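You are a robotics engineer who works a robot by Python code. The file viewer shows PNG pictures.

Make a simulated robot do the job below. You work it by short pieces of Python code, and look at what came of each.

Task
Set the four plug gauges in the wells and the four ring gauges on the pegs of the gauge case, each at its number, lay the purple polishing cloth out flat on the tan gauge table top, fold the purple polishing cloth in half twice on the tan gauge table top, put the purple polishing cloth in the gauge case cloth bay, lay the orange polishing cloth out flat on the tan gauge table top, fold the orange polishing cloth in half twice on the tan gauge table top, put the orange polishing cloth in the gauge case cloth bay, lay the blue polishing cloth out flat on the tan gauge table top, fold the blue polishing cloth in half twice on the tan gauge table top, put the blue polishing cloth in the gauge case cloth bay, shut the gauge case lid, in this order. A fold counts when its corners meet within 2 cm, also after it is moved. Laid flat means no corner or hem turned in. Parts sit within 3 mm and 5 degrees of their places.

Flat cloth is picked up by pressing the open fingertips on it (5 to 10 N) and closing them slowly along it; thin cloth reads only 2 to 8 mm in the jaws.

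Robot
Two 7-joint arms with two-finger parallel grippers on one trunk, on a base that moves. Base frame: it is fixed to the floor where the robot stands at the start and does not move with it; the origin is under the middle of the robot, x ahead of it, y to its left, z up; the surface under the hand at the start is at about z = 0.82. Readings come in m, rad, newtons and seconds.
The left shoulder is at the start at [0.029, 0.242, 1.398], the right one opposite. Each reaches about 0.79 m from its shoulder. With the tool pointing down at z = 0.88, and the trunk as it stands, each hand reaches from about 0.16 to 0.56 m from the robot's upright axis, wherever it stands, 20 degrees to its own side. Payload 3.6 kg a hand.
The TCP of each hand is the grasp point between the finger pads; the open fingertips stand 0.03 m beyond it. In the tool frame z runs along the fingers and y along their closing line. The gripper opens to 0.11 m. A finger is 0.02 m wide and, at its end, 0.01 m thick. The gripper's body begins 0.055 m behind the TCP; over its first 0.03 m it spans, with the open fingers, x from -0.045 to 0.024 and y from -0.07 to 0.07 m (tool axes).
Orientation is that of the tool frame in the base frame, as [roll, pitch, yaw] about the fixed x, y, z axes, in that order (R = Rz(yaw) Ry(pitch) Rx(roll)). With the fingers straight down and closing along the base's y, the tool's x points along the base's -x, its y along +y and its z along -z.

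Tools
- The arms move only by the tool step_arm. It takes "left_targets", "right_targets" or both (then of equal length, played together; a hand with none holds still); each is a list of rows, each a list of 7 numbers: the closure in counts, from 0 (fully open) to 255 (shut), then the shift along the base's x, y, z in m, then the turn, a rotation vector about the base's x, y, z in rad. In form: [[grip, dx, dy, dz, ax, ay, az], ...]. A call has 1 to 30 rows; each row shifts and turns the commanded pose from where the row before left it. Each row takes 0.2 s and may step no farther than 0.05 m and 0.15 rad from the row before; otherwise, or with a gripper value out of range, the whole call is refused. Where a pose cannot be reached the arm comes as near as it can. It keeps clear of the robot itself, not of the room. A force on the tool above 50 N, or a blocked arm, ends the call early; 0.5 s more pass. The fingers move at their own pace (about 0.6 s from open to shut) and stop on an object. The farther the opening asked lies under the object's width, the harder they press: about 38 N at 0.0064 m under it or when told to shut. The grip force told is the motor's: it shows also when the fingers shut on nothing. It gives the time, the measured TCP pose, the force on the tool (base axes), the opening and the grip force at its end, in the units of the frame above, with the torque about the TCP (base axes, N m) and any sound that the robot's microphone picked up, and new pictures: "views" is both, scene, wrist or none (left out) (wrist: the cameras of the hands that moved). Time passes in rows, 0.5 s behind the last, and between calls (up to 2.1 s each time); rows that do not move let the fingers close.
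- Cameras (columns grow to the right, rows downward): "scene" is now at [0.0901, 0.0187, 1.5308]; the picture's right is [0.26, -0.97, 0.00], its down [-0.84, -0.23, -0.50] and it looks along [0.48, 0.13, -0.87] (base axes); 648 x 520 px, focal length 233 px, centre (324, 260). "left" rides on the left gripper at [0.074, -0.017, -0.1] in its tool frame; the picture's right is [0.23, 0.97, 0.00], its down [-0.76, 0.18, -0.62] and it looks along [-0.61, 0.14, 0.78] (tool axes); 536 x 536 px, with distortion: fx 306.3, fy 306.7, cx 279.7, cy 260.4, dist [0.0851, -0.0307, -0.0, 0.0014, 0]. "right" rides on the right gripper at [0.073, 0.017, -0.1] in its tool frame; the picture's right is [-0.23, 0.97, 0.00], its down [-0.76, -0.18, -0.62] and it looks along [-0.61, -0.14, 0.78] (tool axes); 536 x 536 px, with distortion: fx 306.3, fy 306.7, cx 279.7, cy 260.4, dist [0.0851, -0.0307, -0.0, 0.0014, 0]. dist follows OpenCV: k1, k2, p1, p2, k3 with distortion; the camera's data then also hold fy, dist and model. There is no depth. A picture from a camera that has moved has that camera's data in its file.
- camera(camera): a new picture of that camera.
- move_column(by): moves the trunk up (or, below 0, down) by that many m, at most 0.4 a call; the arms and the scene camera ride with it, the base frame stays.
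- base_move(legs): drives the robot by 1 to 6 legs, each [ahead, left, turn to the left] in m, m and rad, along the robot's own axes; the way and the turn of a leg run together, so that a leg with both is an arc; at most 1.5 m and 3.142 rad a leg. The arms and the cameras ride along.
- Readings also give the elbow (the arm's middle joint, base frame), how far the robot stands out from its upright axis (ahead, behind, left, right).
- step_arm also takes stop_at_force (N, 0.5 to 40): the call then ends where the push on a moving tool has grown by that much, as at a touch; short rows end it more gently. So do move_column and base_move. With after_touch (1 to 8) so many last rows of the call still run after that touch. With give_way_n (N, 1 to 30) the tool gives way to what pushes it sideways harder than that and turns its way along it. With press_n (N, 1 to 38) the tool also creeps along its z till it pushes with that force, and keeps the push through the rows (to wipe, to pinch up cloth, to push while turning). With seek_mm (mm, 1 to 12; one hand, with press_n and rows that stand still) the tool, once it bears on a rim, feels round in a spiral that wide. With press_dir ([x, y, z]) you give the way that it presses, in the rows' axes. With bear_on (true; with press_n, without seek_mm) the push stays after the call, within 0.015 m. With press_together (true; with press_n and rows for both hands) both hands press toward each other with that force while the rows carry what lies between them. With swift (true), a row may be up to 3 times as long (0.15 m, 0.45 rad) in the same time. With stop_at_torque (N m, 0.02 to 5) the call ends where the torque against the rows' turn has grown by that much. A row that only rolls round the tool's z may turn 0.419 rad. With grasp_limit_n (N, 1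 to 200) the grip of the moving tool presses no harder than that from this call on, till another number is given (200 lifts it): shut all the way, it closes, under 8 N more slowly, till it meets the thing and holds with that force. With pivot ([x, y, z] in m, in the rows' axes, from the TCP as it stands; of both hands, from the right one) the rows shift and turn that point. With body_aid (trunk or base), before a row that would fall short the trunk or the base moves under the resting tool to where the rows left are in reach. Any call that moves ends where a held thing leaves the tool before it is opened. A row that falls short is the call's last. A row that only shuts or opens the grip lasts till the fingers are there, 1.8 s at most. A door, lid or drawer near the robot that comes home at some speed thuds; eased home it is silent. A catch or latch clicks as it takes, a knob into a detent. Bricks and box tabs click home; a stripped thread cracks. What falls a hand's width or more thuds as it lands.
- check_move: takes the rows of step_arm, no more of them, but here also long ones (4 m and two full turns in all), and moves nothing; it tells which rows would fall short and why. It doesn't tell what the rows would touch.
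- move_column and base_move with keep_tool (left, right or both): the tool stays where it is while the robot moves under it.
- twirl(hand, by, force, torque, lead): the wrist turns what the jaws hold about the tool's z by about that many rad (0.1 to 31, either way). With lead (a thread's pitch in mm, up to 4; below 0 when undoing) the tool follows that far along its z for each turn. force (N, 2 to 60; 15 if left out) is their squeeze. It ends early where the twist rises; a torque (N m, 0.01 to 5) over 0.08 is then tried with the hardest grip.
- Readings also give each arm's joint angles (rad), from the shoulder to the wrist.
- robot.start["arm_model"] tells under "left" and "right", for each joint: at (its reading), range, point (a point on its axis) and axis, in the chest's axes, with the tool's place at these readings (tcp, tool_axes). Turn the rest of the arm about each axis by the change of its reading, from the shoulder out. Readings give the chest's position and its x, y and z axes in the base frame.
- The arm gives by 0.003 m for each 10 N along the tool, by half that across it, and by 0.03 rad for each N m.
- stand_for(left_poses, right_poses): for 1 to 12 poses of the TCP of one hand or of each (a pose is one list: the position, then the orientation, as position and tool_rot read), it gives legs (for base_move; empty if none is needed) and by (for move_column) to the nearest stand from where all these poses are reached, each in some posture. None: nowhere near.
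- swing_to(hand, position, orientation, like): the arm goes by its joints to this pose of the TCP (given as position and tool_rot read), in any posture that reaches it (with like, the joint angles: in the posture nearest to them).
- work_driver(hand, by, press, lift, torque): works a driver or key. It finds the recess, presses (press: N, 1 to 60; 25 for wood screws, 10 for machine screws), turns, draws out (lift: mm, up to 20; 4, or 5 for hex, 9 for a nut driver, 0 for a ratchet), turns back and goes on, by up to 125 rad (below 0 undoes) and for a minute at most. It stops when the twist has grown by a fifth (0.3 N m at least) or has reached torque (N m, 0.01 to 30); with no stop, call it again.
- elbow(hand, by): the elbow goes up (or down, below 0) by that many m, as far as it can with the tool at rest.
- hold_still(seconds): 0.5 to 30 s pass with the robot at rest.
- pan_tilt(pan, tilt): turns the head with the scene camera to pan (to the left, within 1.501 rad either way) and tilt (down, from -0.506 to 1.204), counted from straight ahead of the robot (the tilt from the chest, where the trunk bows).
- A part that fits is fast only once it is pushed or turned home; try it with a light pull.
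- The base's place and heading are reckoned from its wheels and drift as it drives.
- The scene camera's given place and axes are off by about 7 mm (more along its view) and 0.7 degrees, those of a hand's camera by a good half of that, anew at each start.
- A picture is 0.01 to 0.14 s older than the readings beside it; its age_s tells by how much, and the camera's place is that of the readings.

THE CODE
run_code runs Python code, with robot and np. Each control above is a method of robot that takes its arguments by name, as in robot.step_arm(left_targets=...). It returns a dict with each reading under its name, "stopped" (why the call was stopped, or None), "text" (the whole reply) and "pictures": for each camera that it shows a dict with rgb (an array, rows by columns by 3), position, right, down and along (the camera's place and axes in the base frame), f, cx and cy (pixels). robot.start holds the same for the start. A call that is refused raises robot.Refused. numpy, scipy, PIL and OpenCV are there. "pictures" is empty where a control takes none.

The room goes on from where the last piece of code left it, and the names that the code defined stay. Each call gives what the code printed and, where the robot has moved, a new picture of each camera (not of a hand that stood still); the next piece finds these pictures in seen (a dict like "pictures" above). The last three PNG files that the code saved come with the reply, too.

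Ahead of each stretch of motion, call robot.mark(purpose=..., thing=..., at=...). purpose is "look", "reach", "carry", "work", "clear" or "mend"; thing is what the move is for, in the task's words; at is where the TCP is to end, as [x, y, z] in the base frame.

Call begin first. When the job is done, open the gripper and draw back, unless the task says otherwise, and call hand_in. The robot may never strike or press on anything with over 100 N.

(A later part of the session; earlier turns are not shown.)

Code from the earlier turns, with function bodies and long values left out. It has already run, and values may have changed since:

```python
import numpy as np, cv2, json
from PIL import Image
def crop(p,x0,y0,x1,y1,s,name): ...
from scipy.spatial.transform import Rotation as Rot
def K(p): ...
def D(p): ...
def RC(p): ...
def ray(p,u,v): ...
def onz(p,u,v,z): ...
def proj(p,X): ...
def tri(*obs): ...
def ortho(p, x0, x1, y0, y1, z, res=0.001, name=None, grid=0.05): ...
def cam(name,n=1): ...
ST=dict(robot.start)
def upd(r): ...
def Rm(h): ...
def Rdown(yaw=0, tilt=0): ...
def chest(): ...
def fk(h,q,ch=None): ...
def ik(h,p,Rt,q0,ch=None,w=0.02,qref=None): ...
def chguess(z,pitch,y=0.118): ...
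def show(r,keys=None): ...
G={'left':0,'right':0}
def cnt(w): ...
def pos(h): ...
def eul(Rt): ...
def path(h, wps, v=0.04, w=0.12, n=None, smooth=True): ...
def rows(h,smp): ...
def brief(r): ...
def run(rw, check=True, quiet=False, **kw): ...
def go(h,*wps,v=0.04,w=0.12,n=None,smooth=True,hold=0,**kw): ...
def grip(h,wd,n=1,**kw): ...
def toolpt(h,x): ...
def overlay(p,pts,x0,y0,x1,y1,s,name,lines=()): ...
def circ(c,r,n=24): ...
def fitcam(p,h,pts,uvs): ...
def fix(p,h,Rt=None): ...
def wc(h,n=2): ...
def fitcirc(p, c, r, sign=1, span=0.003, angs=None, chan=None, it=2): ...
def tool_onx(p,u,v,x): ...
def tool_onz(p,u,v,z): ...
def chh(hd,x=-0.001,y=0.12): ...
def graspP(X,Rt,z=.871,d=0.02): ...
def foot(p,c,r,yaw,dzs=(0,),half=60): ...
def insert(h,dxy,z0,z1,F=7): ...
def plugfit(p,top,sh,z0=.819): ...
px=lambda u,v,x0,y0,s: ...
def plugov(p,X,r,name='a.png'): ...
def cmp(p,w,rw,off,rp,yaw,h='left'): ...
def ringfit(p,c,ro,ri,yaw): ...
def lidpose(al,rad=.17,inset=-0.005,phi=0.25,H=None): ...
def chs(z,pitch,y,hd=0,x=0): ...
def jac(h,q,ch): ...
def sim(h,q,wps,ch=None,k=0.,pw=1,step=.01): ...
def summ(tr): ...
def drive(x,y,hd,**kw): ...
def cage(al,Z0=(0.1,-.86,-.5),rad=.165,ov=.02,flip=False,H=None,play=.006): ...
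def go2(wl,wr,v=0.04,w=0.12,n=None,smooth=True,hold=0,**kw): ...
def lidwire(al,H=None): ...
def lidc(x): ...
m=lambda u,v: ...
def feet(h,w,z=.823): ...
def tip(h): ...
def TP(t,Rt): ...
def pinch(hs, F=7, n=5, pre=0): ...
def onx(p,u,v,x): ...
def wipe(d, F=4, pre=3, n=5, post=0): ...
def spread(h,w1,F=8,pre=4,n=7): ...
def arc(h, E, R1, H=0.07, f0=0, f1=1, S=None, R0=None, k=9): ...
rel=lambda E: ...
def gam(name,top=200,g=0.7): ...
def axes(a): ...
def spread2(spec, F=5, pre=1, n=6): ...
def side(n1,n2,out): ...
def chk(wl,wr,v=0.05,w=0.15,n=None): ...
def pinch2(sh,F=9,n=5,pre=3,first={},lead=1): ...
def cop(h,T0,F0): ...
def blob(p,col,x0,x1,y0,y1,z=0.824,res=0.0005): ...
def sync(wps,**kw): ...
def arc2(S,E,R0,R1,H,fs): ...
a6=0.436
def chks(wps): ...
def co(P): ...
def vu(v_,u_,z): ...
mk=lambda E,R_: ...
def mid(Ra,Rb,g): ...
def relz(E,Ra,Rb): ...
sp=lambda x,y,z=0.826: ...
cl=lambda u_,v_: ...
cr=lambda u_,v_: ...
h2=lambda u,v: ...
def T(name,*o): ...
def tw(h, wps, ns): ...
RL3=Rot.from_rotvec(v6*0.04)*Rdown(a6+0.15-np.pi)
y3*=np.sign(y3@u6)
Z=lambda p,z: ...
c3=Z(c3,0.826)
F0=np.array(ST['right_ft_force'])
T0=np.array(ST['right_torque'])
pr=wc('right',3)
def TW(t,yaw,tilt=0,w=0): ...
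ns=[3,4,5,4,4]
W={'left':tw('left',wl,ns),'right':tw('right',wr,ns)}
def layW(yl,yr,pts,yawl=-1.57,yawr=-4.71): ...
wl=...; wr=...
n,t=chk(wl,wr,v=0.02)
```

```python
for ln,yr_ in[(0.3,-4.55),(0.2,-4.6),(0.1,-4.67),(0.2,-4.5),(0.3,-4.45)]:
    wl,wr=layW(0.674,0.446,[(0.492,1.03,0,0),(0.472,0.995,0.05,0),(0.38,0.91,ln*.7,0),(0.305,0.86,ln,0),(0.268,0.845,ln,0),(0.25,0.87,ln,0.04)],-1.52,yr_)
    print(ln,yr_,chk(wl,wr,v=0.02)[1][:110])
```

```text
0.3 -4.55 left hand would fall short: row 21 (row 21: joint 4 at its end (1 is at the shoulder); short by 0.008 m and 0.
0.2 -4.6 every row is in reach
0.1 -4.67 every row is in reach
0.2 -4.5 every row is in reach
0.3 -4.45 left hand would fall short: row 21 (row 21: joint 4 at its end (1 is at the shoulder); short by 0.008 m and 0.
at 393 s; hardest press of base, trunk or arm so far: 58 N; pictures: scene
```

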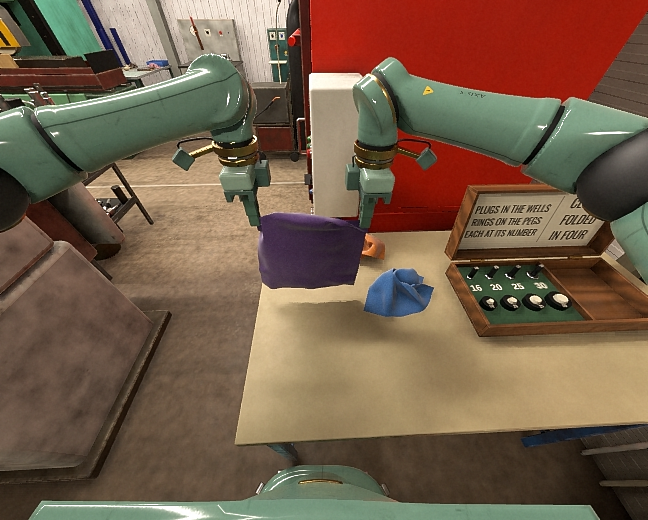

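```python
wl,wr=layW(0.674,0.446,[(0.492,1.03,0,0),(0.472,0.995,0.05,0),(0.38,0.91,0.14,0),(0.305,0.86,0.2,0),(0.268,0.845,0.2,0)],-1.54,-4.6)
robot.mark(purpose='mend',thing='purple polishing cloth',at=[float(x) for x in wr[-1][0]])
r=go2(wl,wr,v=0.02,hold=1)
ps=cam('scene',3);ortho(ps,0.15,0.6,0.33,0.78,0.824,0.00045,'o.png')
```

```text
t 397.3
 left p [0.2615, 0.674, 0.8747] rot [2.949, 0.012, 1.604] F [0.3, -0.4, 0.0] w 0.0026 gf 19.1 elbow [0.25 0.96 1.1 ] q [ 1.3  0.7 -1.8  2.4  1.4 -1.8  0.8]
 right p [0.2624, 0.4457, 0.874] rot [-2.943, -0.017, -1.461] F [0.2, 0.2, 0.3] w 0.0029 gf 8.3 elbow [0.28 0.17 1.11] q [ 1.4  0.5 -1.9  2.3 -2.8  1.8  2.8]
 >> left joints allow a turn about the tool's z of: [3.84, -2.269]
 >> right joints allow a turn about the tool's z of: [0.175, -6.283]
at 397 s; hardest press of base, trunk or arm so far: 58 N; pictures: scene, right, left, o.png
```

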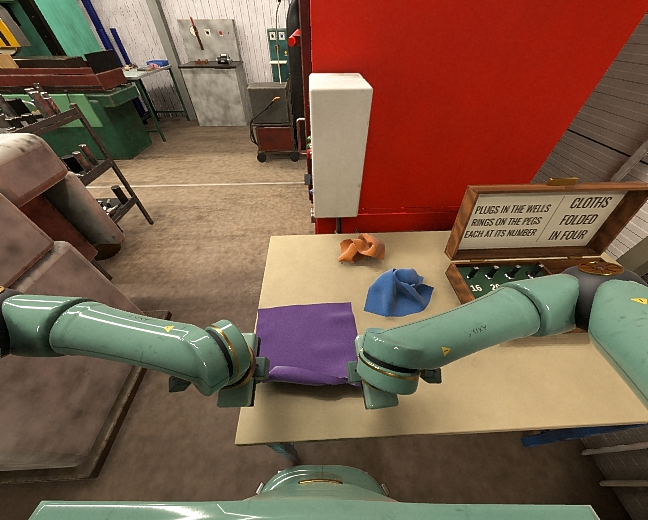

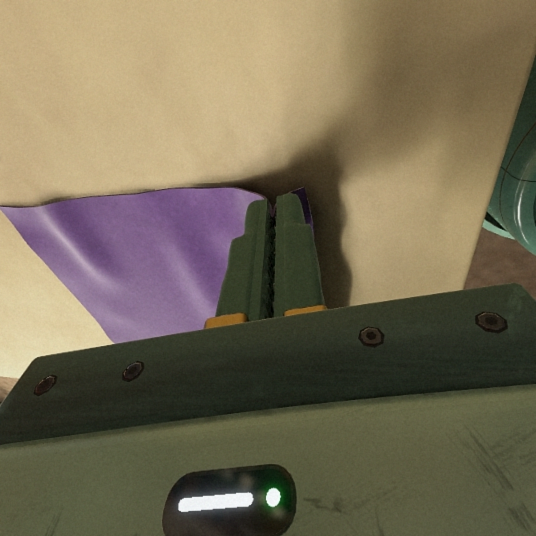

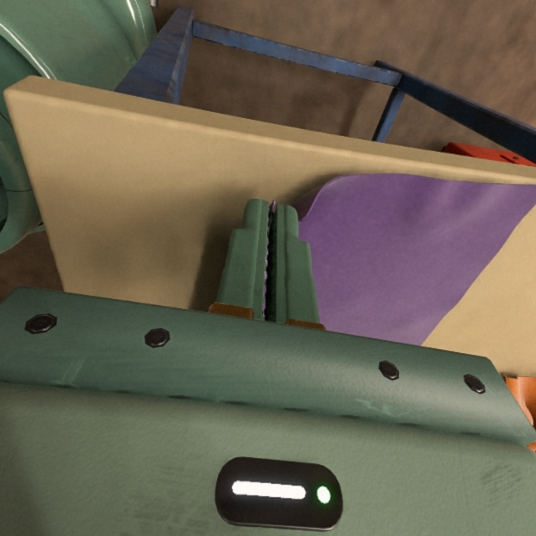

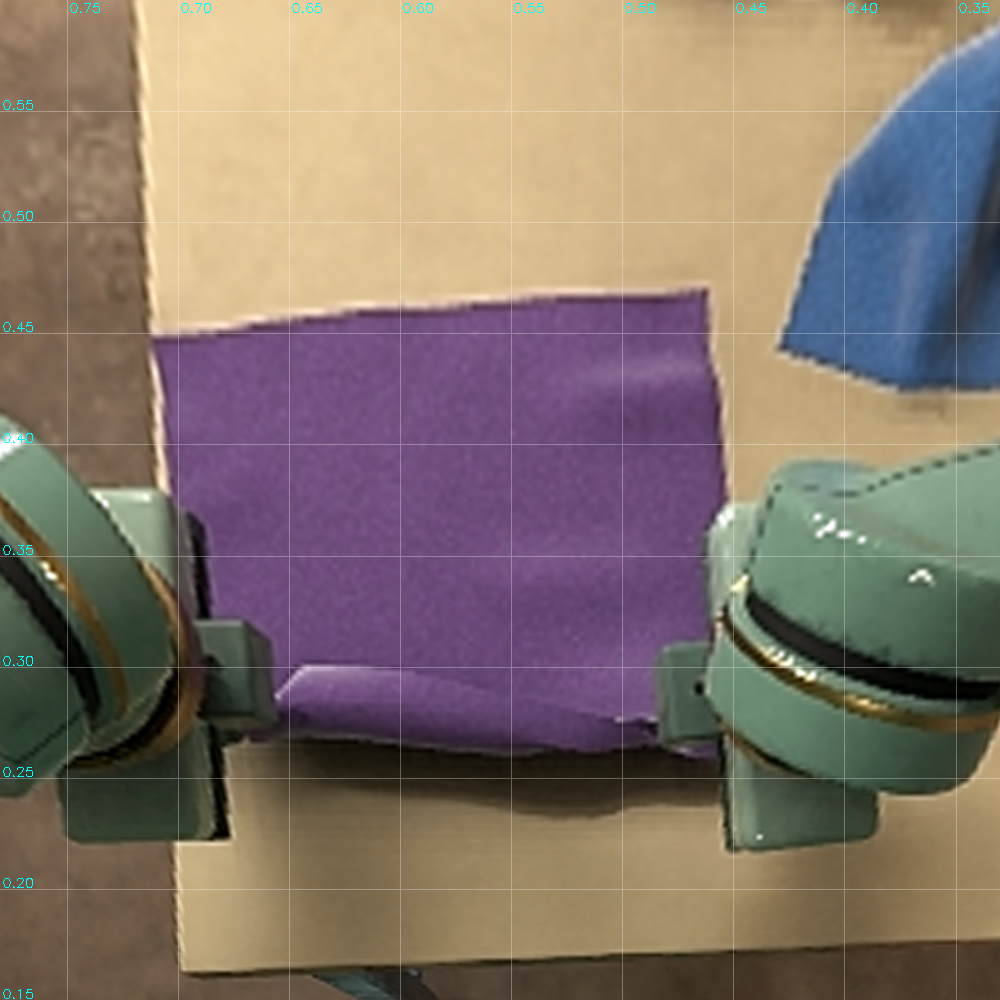

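```python
wl,wr=layW(0.674,0.446,[(0.265,0.847,0.2,0.02),(0.264,0.85,0.2,0.05),(0.27,0.875,0.15,0.05)],-1.54,-4.6)
wl.append(TW((0.315,0.688,0.90),-1.48,0.1,0.044));wr.append(TW((0.335,0.46,0.90),-4.62,0.1,0.044))
ns=[2,2,2,4]
W={'left':tw('left',wl,ns),'right':tw('right',wr,ns)}
t=chks(W);print(t)
if 'every row' in t:
    robot.mark(purpose='clear',thing='purple polishing cloth',at=[float(x) for x in wr[-1][0]])
    r=sync(W)
    ps=cam('scene',3);ortho(ps,0.15,0.6,0.33,0.78,0.824,0.00045,'o.png')
    pl=wc('left',2);pr=wc('right',2)
    ortho(pl,0.18,0.5,0.55,0.75,0.823,0.0004,'a.png');ortho(pr,0.18,0.5,0.4,0.6,0.823,0.0004,'b.png');side('a.png','b.png','ab.png')
```

```text
every row is in reach
t 399.8
 left p [0.3155, 0.6909, 0.9305] rot [3.138, 0.098, 1.656] F [0.0, 0.4, -0.3] w 0.0434 gf 0.1 elbow [0.24 0.99 1.15] q [ 1.4  0.8 -1.6  2.2  1.8 -1.7  0.4]
 right p [0.3349, 0.4574, 0.9304] rot [3.134, 0.102, -1.478] F [0.0, -0.3, 0.2] w 0.0437 gf 0.1 elbow [0.29 0.15 1.13] q [ 1.4  0.6 -1.6  2.  -2.4  1.7  2.4]
 >> left joints allow a turn about the tool's z of: [3.491, -2.618]
 >> right joints allow a turn about the tool's z of: [0.873, -5.76]
at 400 s; hardest press of base, trunk or arm so far: 58 N; pictures: scene, right, left, o.png, ab.png
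```

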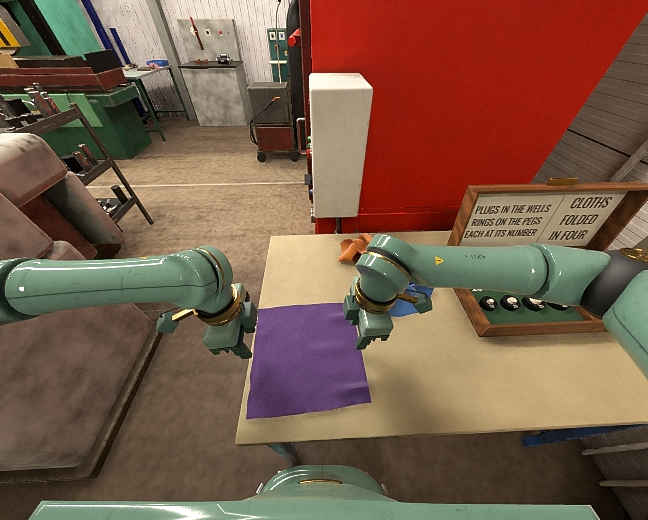

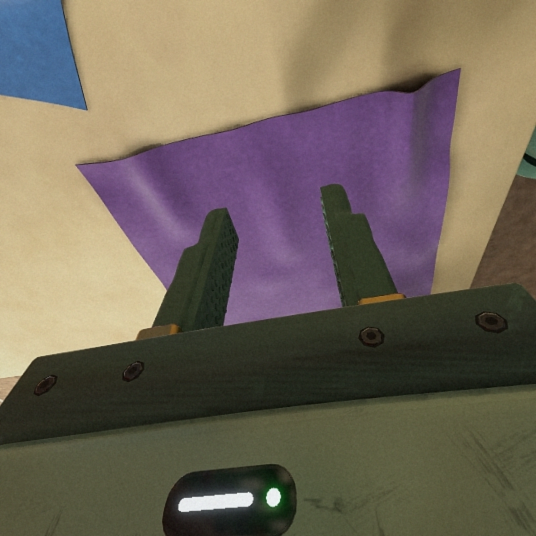

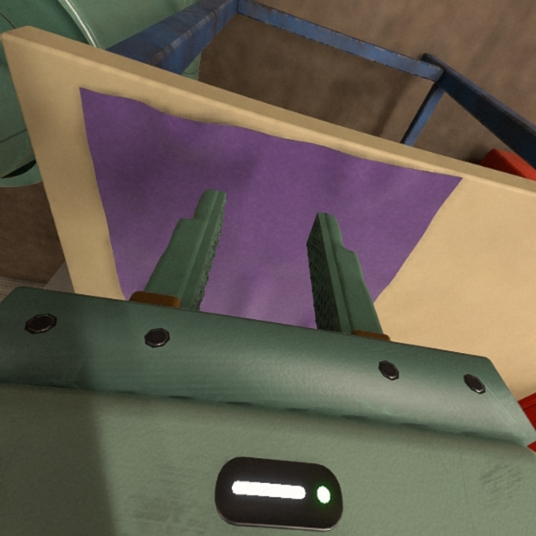

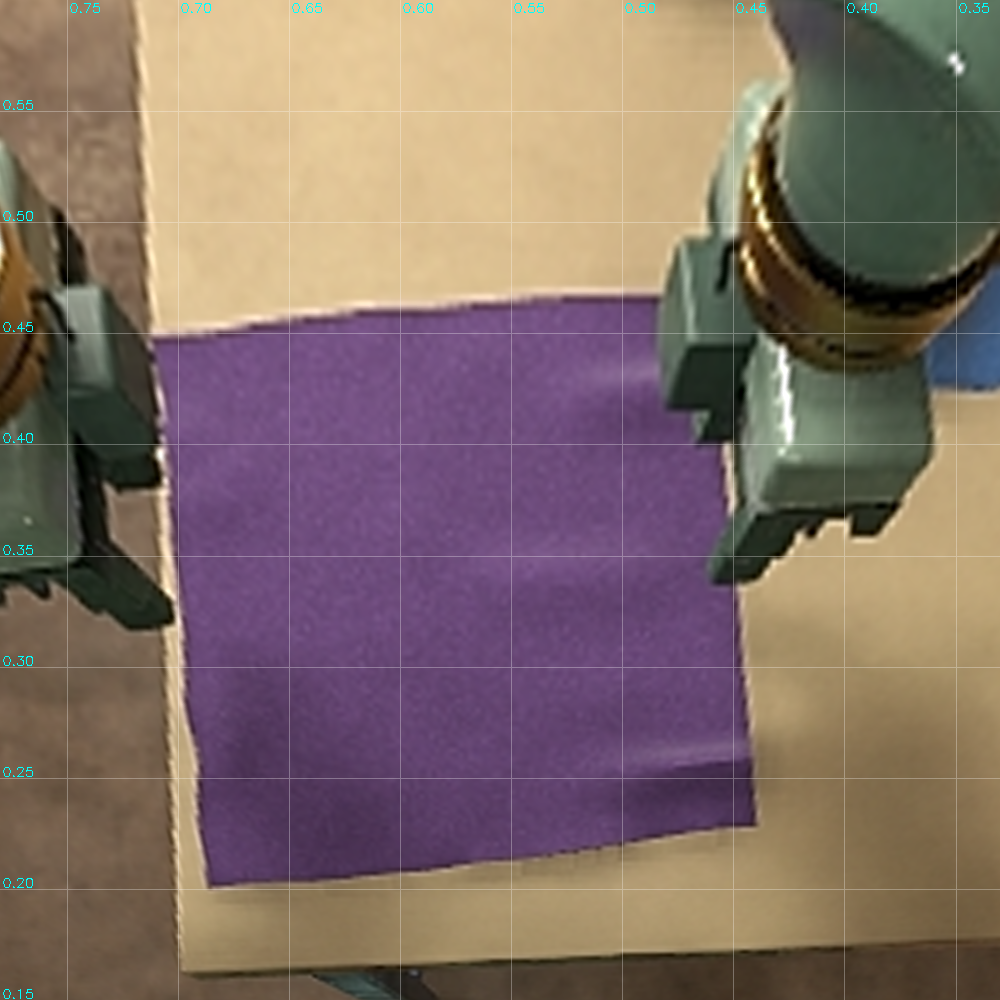

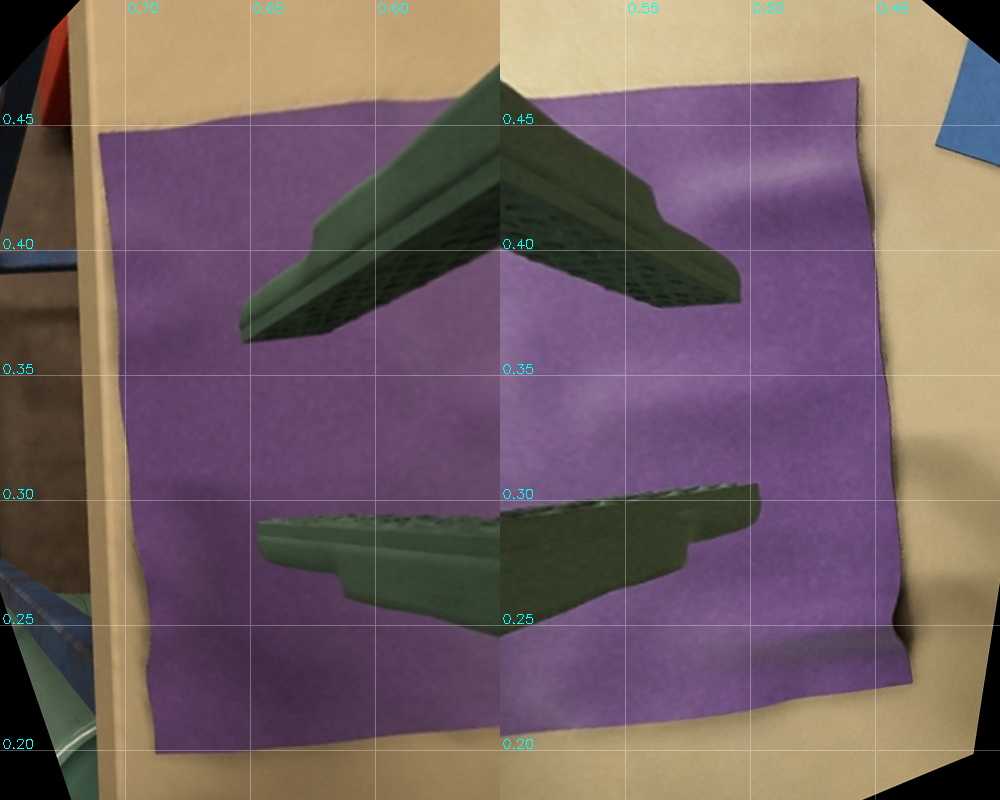

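```python
def corners(p,col,x0,x1,y0,y1,z=0.823):
    return blob(p,col,x0,x1,y0,y1,z)[0]
print(corners(pl,'purple',0.17,0.5,0.66,0.74));print(corners(pr,'purple',0.2,0.5,0.41,0.49))
RLp=Rdown(-1.483);RRp=Rdown(-4.624)
cl=np.array([0.3243,0.686,0.826]);cr=np.array([0.3465,0.4615,0.826])
robot.mark(purpose='reach',thing='purple polishing cloth',at=[float(x) for x in TP(cr,RRp)])
r=go2([(TP(cl+[0,0,0.02],RLp),RLp,0.046),(TP(cl,RLp),RLp,0.046)],[(TP(cr+[0,0,0.02],RRp),RRp,0.046),(TP(cr,RRp),RRp,0.046)],v=0.022,hold=1)
FT0={h:(np.array(ST[h+'_torque']),np.array(ST[h+'_ft_force'])) for h in('left','right')}
pl=wc('left',2);pr=wc('right',2)
Image.fromarray(np.hstack([pl['rgb'],pr['rgb']])).save('ab.png');gam('ab.png',220,0.75)
print(tip('left'),tip('right'))
```

```text
[[0.452  0.6605]
 [0.446  0.71  ]
 [0.199  0.6865]
 [0.1995 0.6605]]
[[0.4685 0.4575]
 [0.4665 0.49  ]
 [0.219  0.49  ]
 [0.227  0.436 ]
 [0.2485 0.4435]
 [0.279  0.44  ]]
t 401.5
 left p [0.3239, 0.6859, 0.8556] rot [-3.14, 0.001, 1.665] F [-0.2, 0.3, -0.1] w 0.0465 gf 0.0 elbow [0.25 0.96 1.11] q [ 1.3  0.7 -1.7  2.1  1.6 -1.7  0.4]
 right p [0.3467, 0.4616, 0.8553] rot [-3.137, -0.011, -1.477] F [-0.4, 0.0, 0.1] w 0.0458 gf 0.0 elbow [0.29 0.19 1.11] q [ 1.4  0.4 -1.7  1.9 -2.5  1.7  2.4]
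 >> left joints allow a turn about the tool's z of: [3.316, -2.443]
 >> right joints allow a turn about the tool's z of: [0.873, -5.934]
[0.3239 0.6859 0.8256] [0.3469 0.4613 0.8253]
at 402 s; hardest press of base, trunk or arm so far: 58 N; pictures: scene, right, left, ab.png
```

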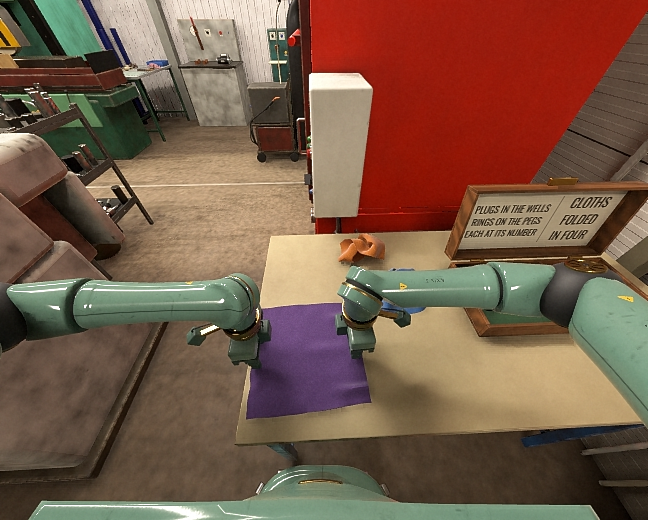

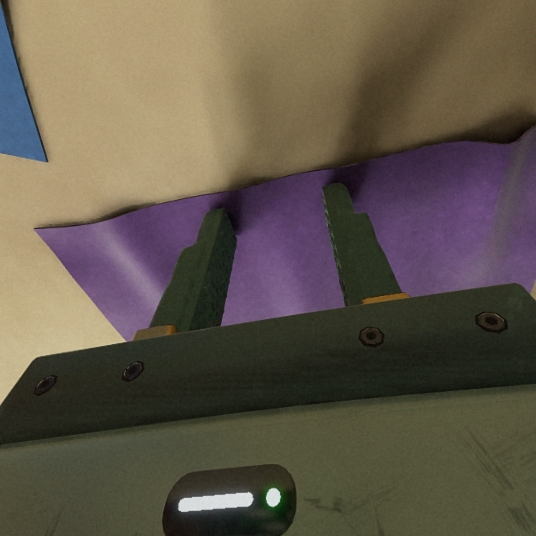

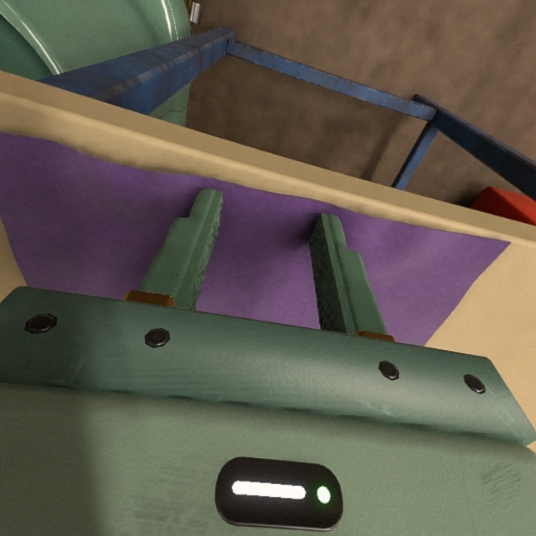

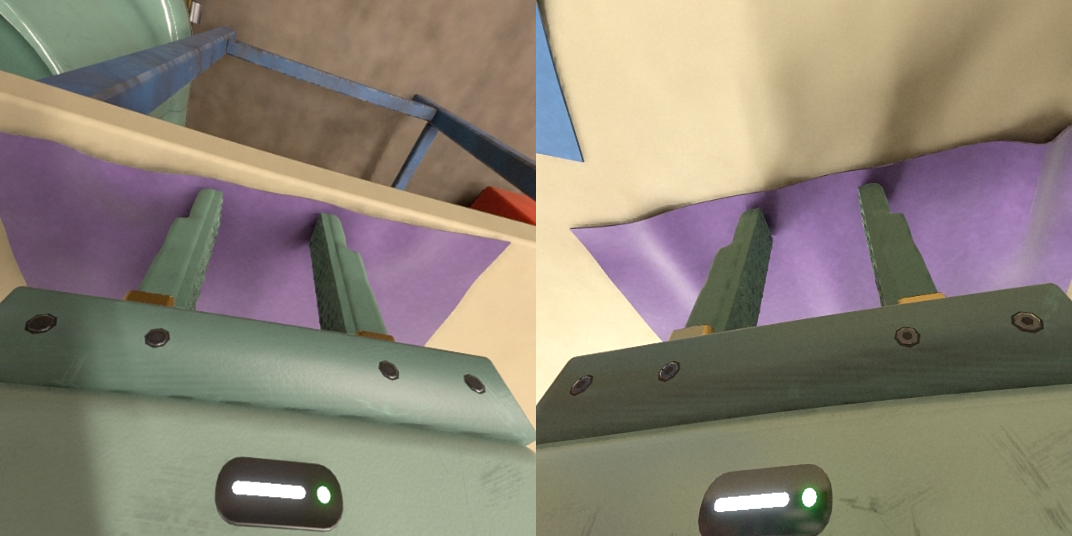

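```python
def pinch3(sh,F=9,n=5,pre=2,tail=2,wend=0.011,**kw):
    rw={}
    for h,d in sh.items():
        gs=[G[h]]*pre+list(np.linspace(G[h],cnt(wend),n))[1:]+[255.]*tail
        rr=[]
        for i,g in enumerate(gs):
            m=np.array(d[:2],float)/n if pre-1<=i<pre-1+n else np.zeros(2)
            rr.append([float(g),float(m[0]),float(m[1]),-1e-4 if i>=pre else 0.,0,0,0])
        rw[h]=rr
    return run(rw,check=False,press_n=F,**kw)
robot.mark(purpose='work',thing='purple polishing cloth',at=[float(x) for x in pos('right')])
r=pinch3({'left':np.zeros(2),'right':np.zeros(2)},F=9,n=5,pre=3)
for h in FT0: print(cop(h,*FT0[h]),tip(h))
pl=wc('left',2);pr=wc('right',2);ps=cam('scene',3)
ortho(ps,0.15,0.6,0.33,0.78,0.824,0.00045,'o.png')
ortho(pl,0.18,0.5,0.55,0.75,0.823,0.0004,'a.png');ortho(pr,0.18,0.5,0.4,0.6,0.823,0.0004,'b.png');side('a.png','b.png','ab.png')
```

```text
t 409.1
 left p [0.3236, 0.6856, 0.8529] rot [-3.142, 0.001, 1.665] F [-0.9, 0.4, 8.6] w 0.0029 gf 9.3 elbow [0.25 0.96 1.11] q [ 1.3  0.7 -1.7  2.1  1.6 -1.7  0.4]
 right p [0.3459, 0.4619, 0.8533] rot [-3.131, -0.005, -1.483] F [-0.5, 0.6, 8.0] w 0.0026 gf 18.8 elbow [0.29 0.18 1.11] q [ 1.3  0.4 -1.7  1.9 -2.5  1.7  2.5]
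 >> left joints allow a turn about the tool's z of: [3.316, -2.443]
 >> right joints allow a turn about the tool's z of: [0.873, -5.934]
(array([0.0063, 0.003 ]), array([ 0.2, -0.7, -8.7])) [0.3236 0.6856 0.8229]
(array([0.0099, 0.0135]), array([-0.6, -0. , -7.9])) [0.3462 0.4618 0.8233]
at 409 s; hardest press of base, trunk or arm so far: 58 N; pictures: scene, right, left, o.png, ab.png
```

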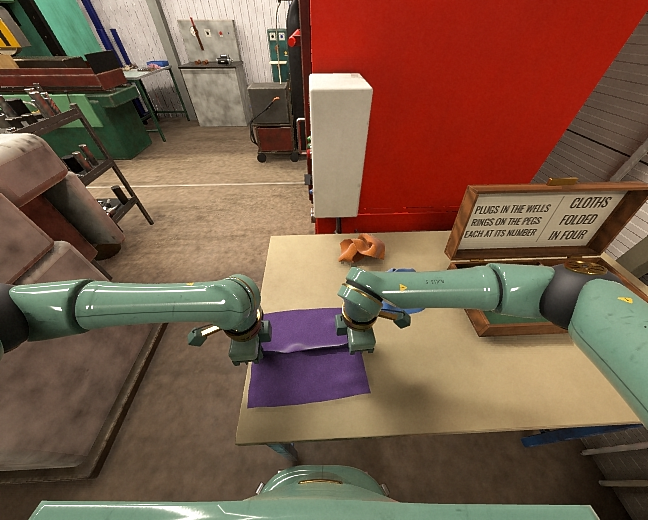

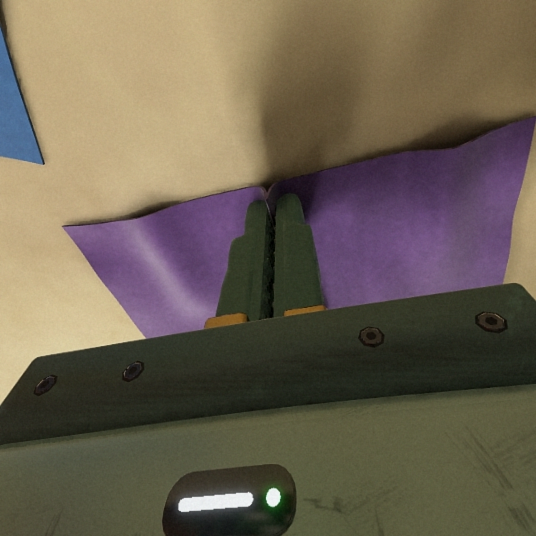

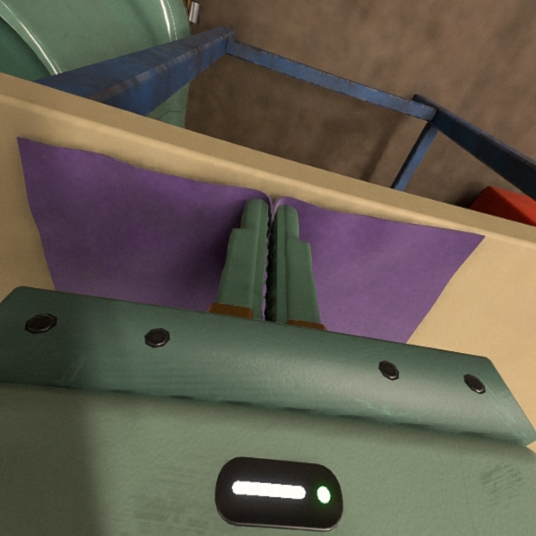

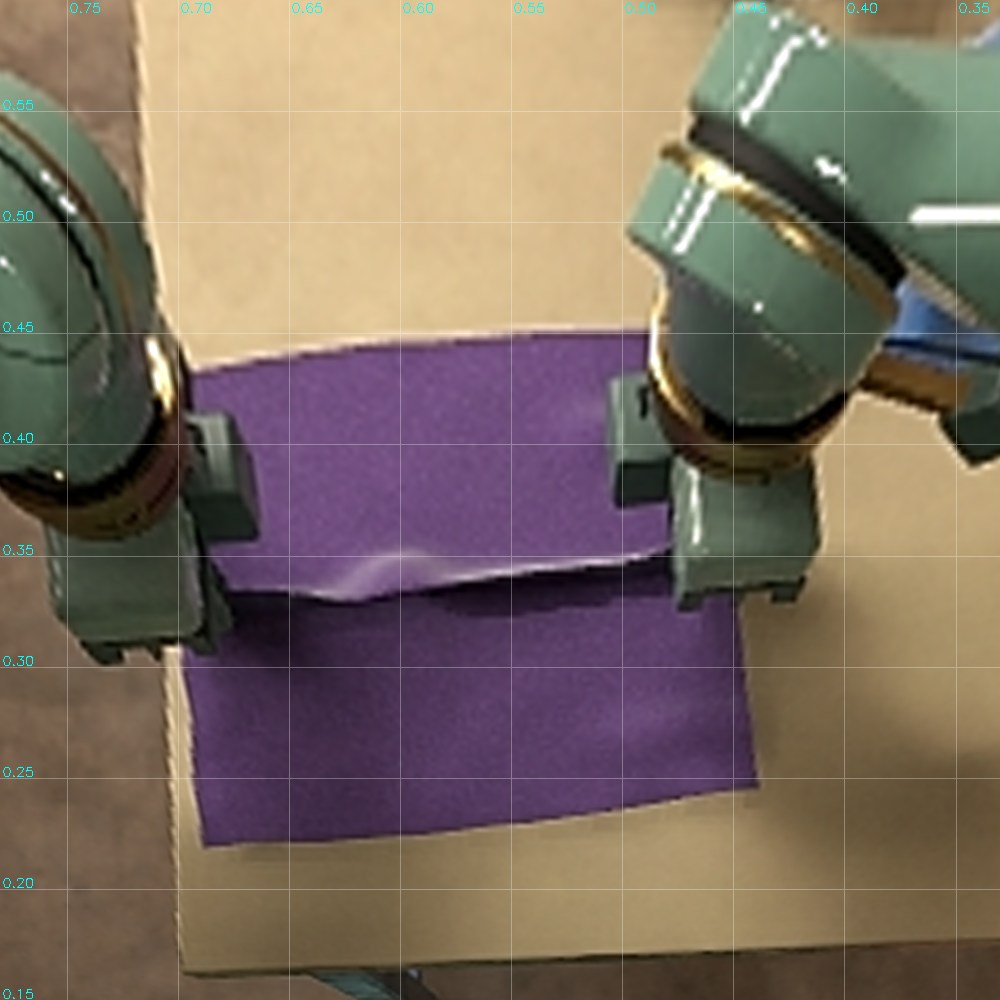

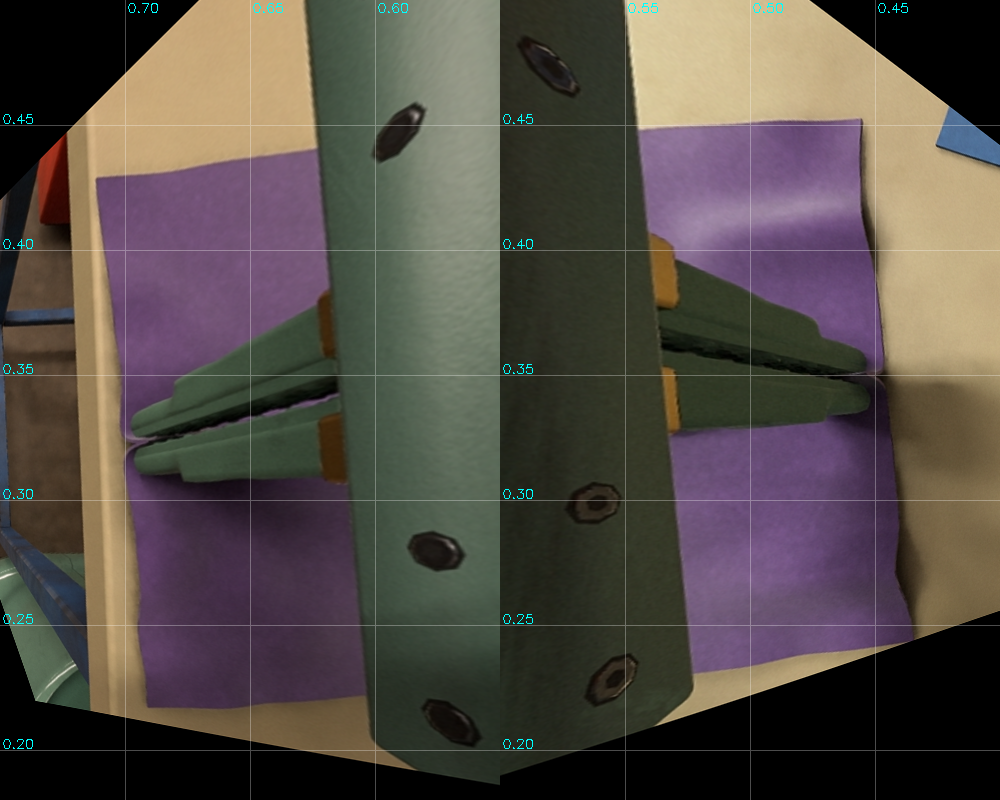

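```python
def pairW(c,ang,half,ln=0,w=0,yl0=-np.pi/2,yr0=-1.5*np.pi,out=0):
    # c: middle between the fingertips; ang: heading of the drag axis v; ln: lean of the hands toward -v
    v_,u_=axes(ang);L=Rot.from_rotvec(-u_*ln)
    Rl_=L*Rdown(yl0+ang,out);Rr_=L*Rdown(yr0+ang,out);c=np.array(c,float)
    return (TP(c+u_*half,Rl_),Rl_,w),(TP(c-u_*half,Rr_),Rr_,w)
c0=(tip('left')+tip('right'))/2;hf=np.linalg.norm(tip('left')-tip('right'))/2;print(c0,hf)
uc=0.3505
P_=[pairW(Z(c0,0.87),0.10,hf),pairW(Z(c0,0.925)+[0.01,0,0],0.18,hf),pairW(vu(0.595,uc+0.01,0.952),0.36,hf),pairW(vu(0.617,uc,0.948),a6,hf)]
W={'left':tw('left',[p[0] for p in P_],[2,2,3,3]),'right':tw('right',[p[1] for p in P_],[2,2,3,3])}
t=chks(W);print(t)
if 'every row' in t:
    robot.mark(purpose='work',thing='purple polishing cloth',at=[float(x) for x in P_[-1][1][0]])
    r=sync(W)
    ps=cam('scene',3);crop(ps,220,200,440,400,5,'s.png')
```

```text
[0.3349 0.5737 0.8231] 0.11246646017874445
every row is in reach
t 411.6
 left p [0.3637, 0.6813, 0.974] rot [-3.141, 0.0, 2.005] F [0.2, 0.1, 0.1] w 0.0029 gf 9.2 elbow [0.27 0.95 1.19] q [ 1.6  0.7 -1.6  2.1  2.  -1.8  0.8]
 right p [0.4601, 0.4759, 0.975] rot [3.137, 0.0, -1.138] F [0.1, 0.4, 0.3] w 0.0026 gf 19.1 elbow [0.32 0.22 1.19] q [ 1.6  0.3 -1.6  1.5 -2.2  1.8  1.8]
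 >> left joints allow a turn about the tool's z of: [4.363, -2.618]
 >> right joints allow a turn about the tool's z of: [1.571, -4.887]
at 412 s; hardest press of base, trunk or arm so far: 58 N; pictures: scene, right, left, s.png
```

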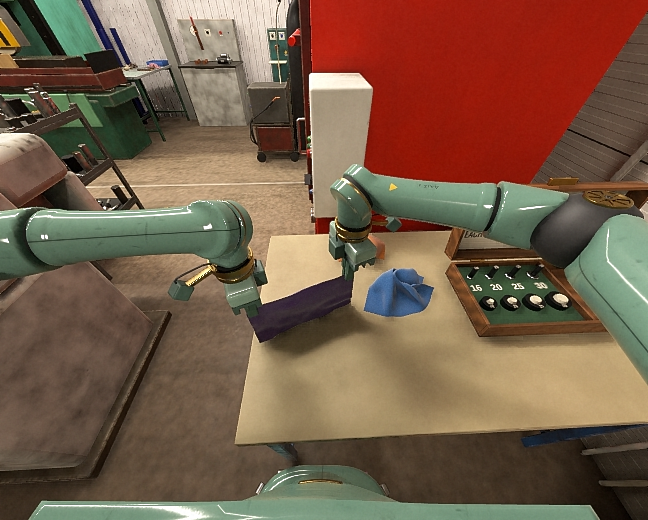

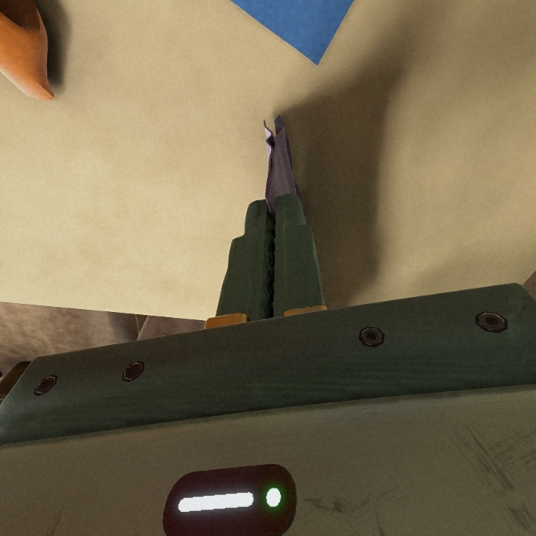

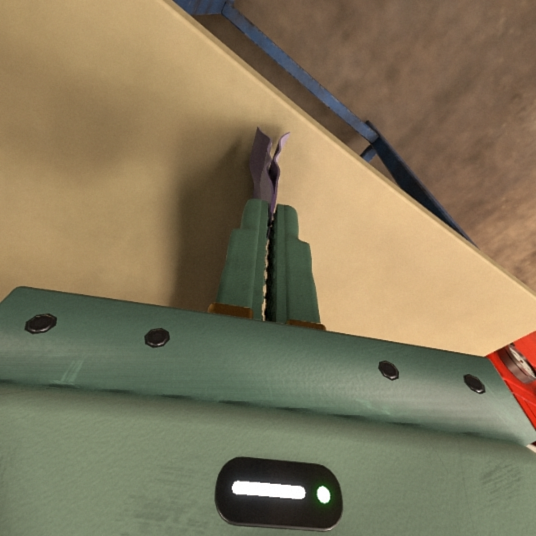

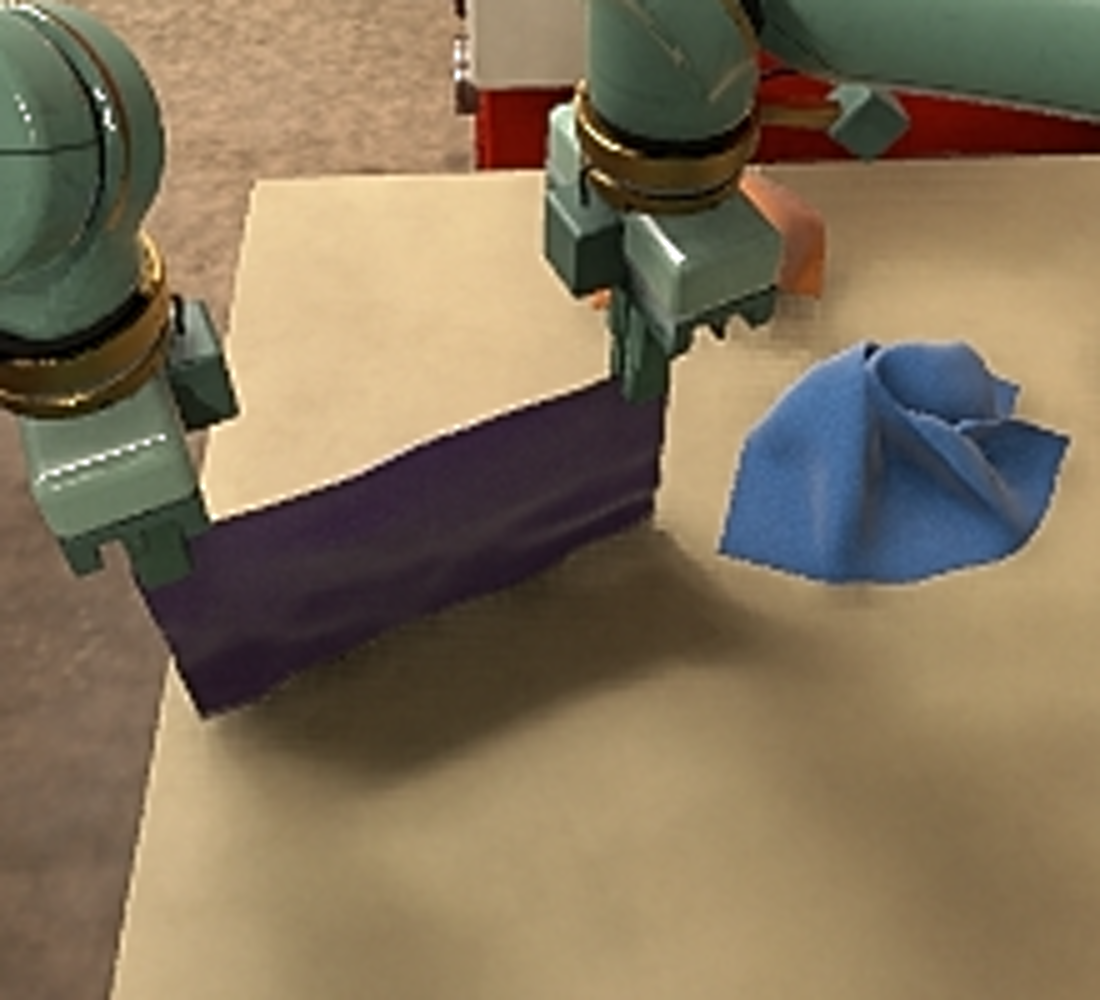

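```python
P_=[pairW(vu(0.607,uc,0.928),a6,hf,0.03),pairW(vu(0.585,uc,0.905),a6,hf,0.1),pairW(vu(0.54,uc,0.868),a6,hf,0.2),pairW(vu(0.51,uc,0.85),a6,hf,0.25),pairW(vu(0.492,uc,0.844),a6,hf,0.25)]
wl=[p[0] for p in P_];wr=[p[1] for p in P_]
n,t=chk(wl,wr,v=0.018);print(n,t)
if 'every row' in t:
    robot.mark(purpose='work',thing='purple polishing cloth',at=[float(x) for x in wr[-1][0]])
    r=go2(wl,wr,v=0.018)
    ps=cam('scene',3);ortho(ps,0.15,0.6,0.33,0.78,0.824,0.00045,'o.png')
```

```text
11 every row is in reach
t 415.6
 left p [0.2431, 0.6243, 0.8735] rot [2.894, 0.0, 2.005] F [0.6, -0.5, -0.5] w 0.0029 gf 9.1 elbow [0.3  0.87 1.12] q [ 1.4  0.4 -2.   2.3  1.5 -2.   1.5]
 right p [0.338, 0.4205, 0.8726] rot [-2.896, -0.004, -1.127] F [0.3, -0.4, -0.1] w 0.0026 gf 18.9 elbow [0.26 0.12 1.12] q [ 1.4  0.7 -1.8  2.2 -2.7  1.5  2.3]
 >> left joints allow a turn about the tool's z of: [4.538, -1.396]
 >> right joints allow a turn about the tool's z of: [0.873, -6.109]
at 416 s; hardest press of base, trunk or arm so far: 58 N; pictures: scene, right, left, o.png
```

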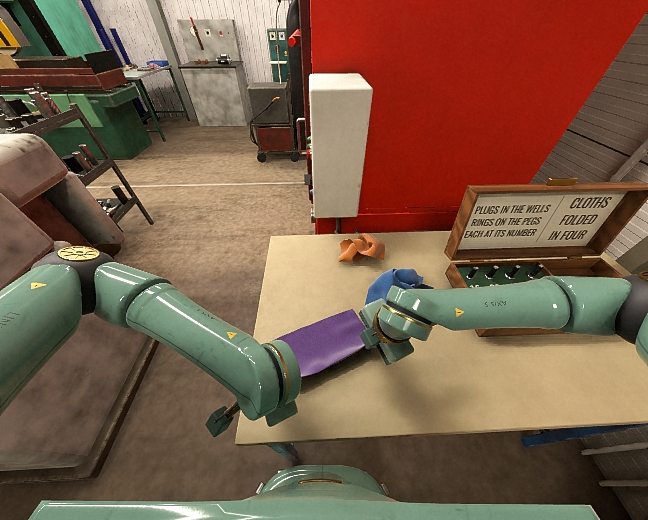

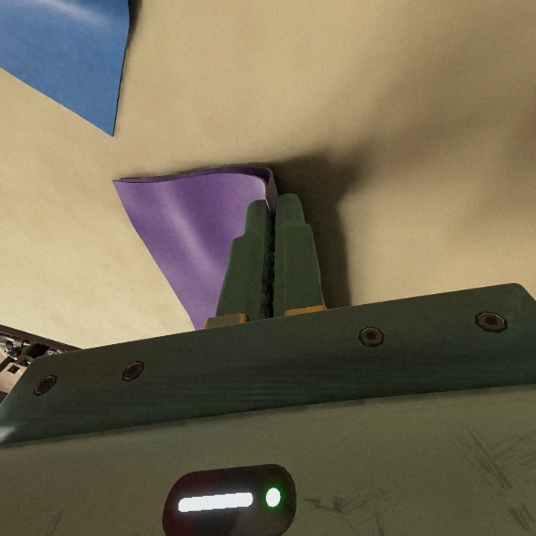

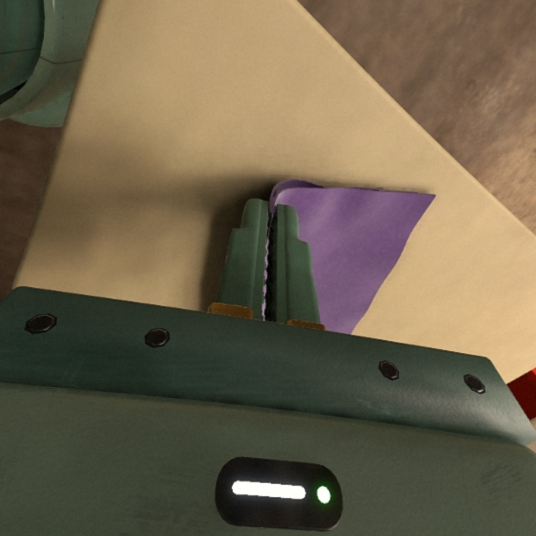

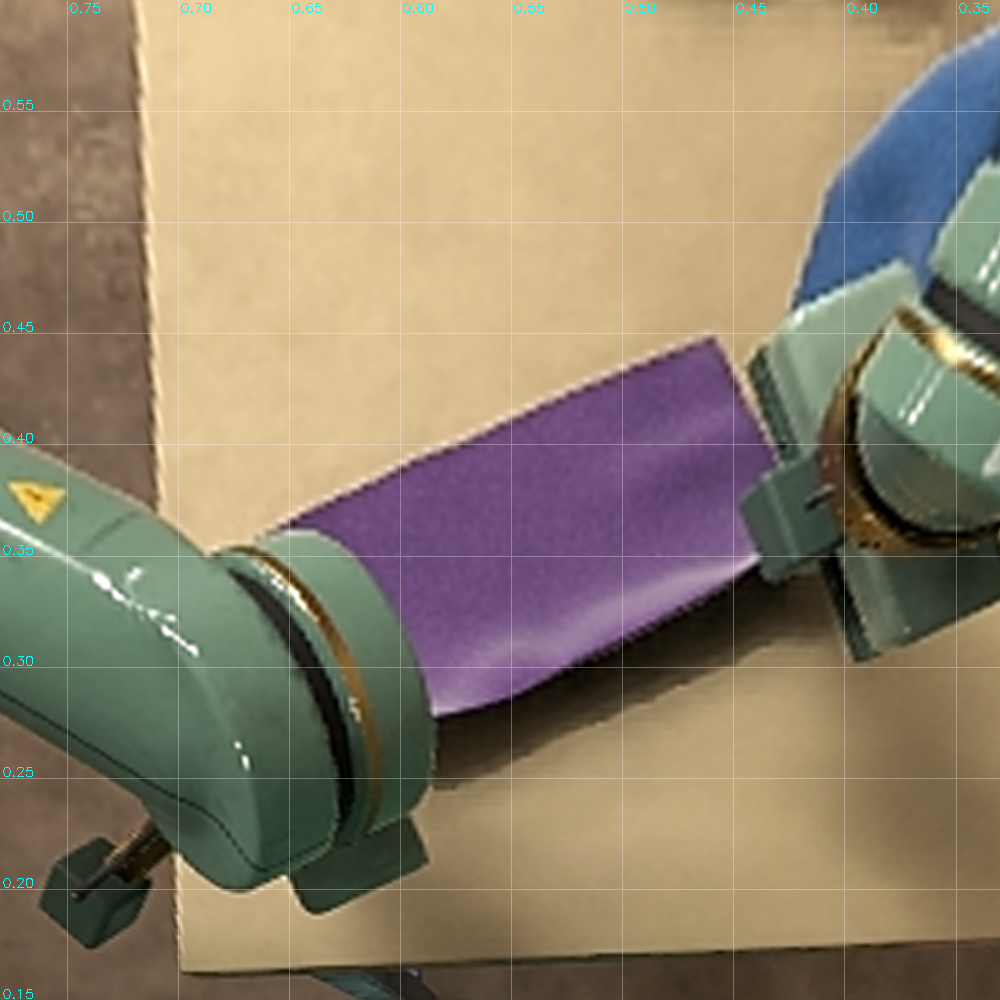

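```python
P_=[pairW(vu(0.489,uc,0.846),a6,hf,0.25,0.02),pairW(vu(0.487,uc,0.85),a6,hf,0.25,0.05),pairW(vu(0.492,uc,0.882),a6,hf,0.15,0.05)]
wl=[p[0] for p in P_]+[TW(vu(0.485,0.42,0.895),-0.4,0.1,0.046),TW(vu(0.482,uc,0.875),a6,0.1,0.046)]
wr=[p[1] for p in P_]+[TW(vu(0.555,0.275,0.895),-3.5,0.1,0.046),TW(vu(0.592,uc,0.875),a6-np.pi,0.1,0.046)]
ns=[2,2,2,6,7]
W={'left':tw('left',wl,ns),'right':tw('right',wr,ns)}
t=chks(W);print(t)
if 'every row' in t:
    robot.mark(purpose='reach',thing='purple polishing cloth',at=[float(x) for x in wr[-1][0]])
    r=sync(W)
    pl=wc('left',2);pr=wc('right',2);ps=cam('scene',3)
    ortho(pl,0.18,0.52,0.36,0.72,0.824,0.0004,'a.png');ortho(pr,0.18,0.52,0.36,0.72,0.824,0.0004,'b.png')
```

```text
every row is in reach
t 419.9
 left p [0.2873, 0.5196, 0.9049] rot [3.134, 0.096, -2.698] F [0.4, 0.1, 0.3] w 0.0468 gf 0.2 elbow [0.33 0.79 1.16] q [ 1.6  0.1 -1.8  2.   1.8 -1.7  2.9]
 right p [0.391, 0.5688, 0.9045] rot [-3.14, 0.108, 0.429] F [-0.2, 0.1, 0.0] w 0.0465 gf 0.1 elbow [0.33 0.31 1.18] q [ 1.6  0.  -1.9  1.4 -2.   1.6  0.4]
 >> left joints allow a turn about the tool's z of: [6.109, -0.175]
 >> right joints allow a turn about the tool's z of: [2.967, -3.491]
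at 420 s; hardest press of base, trunk or arm so far: 58 N; pictures: scene, right, left, a.png, b.png
```

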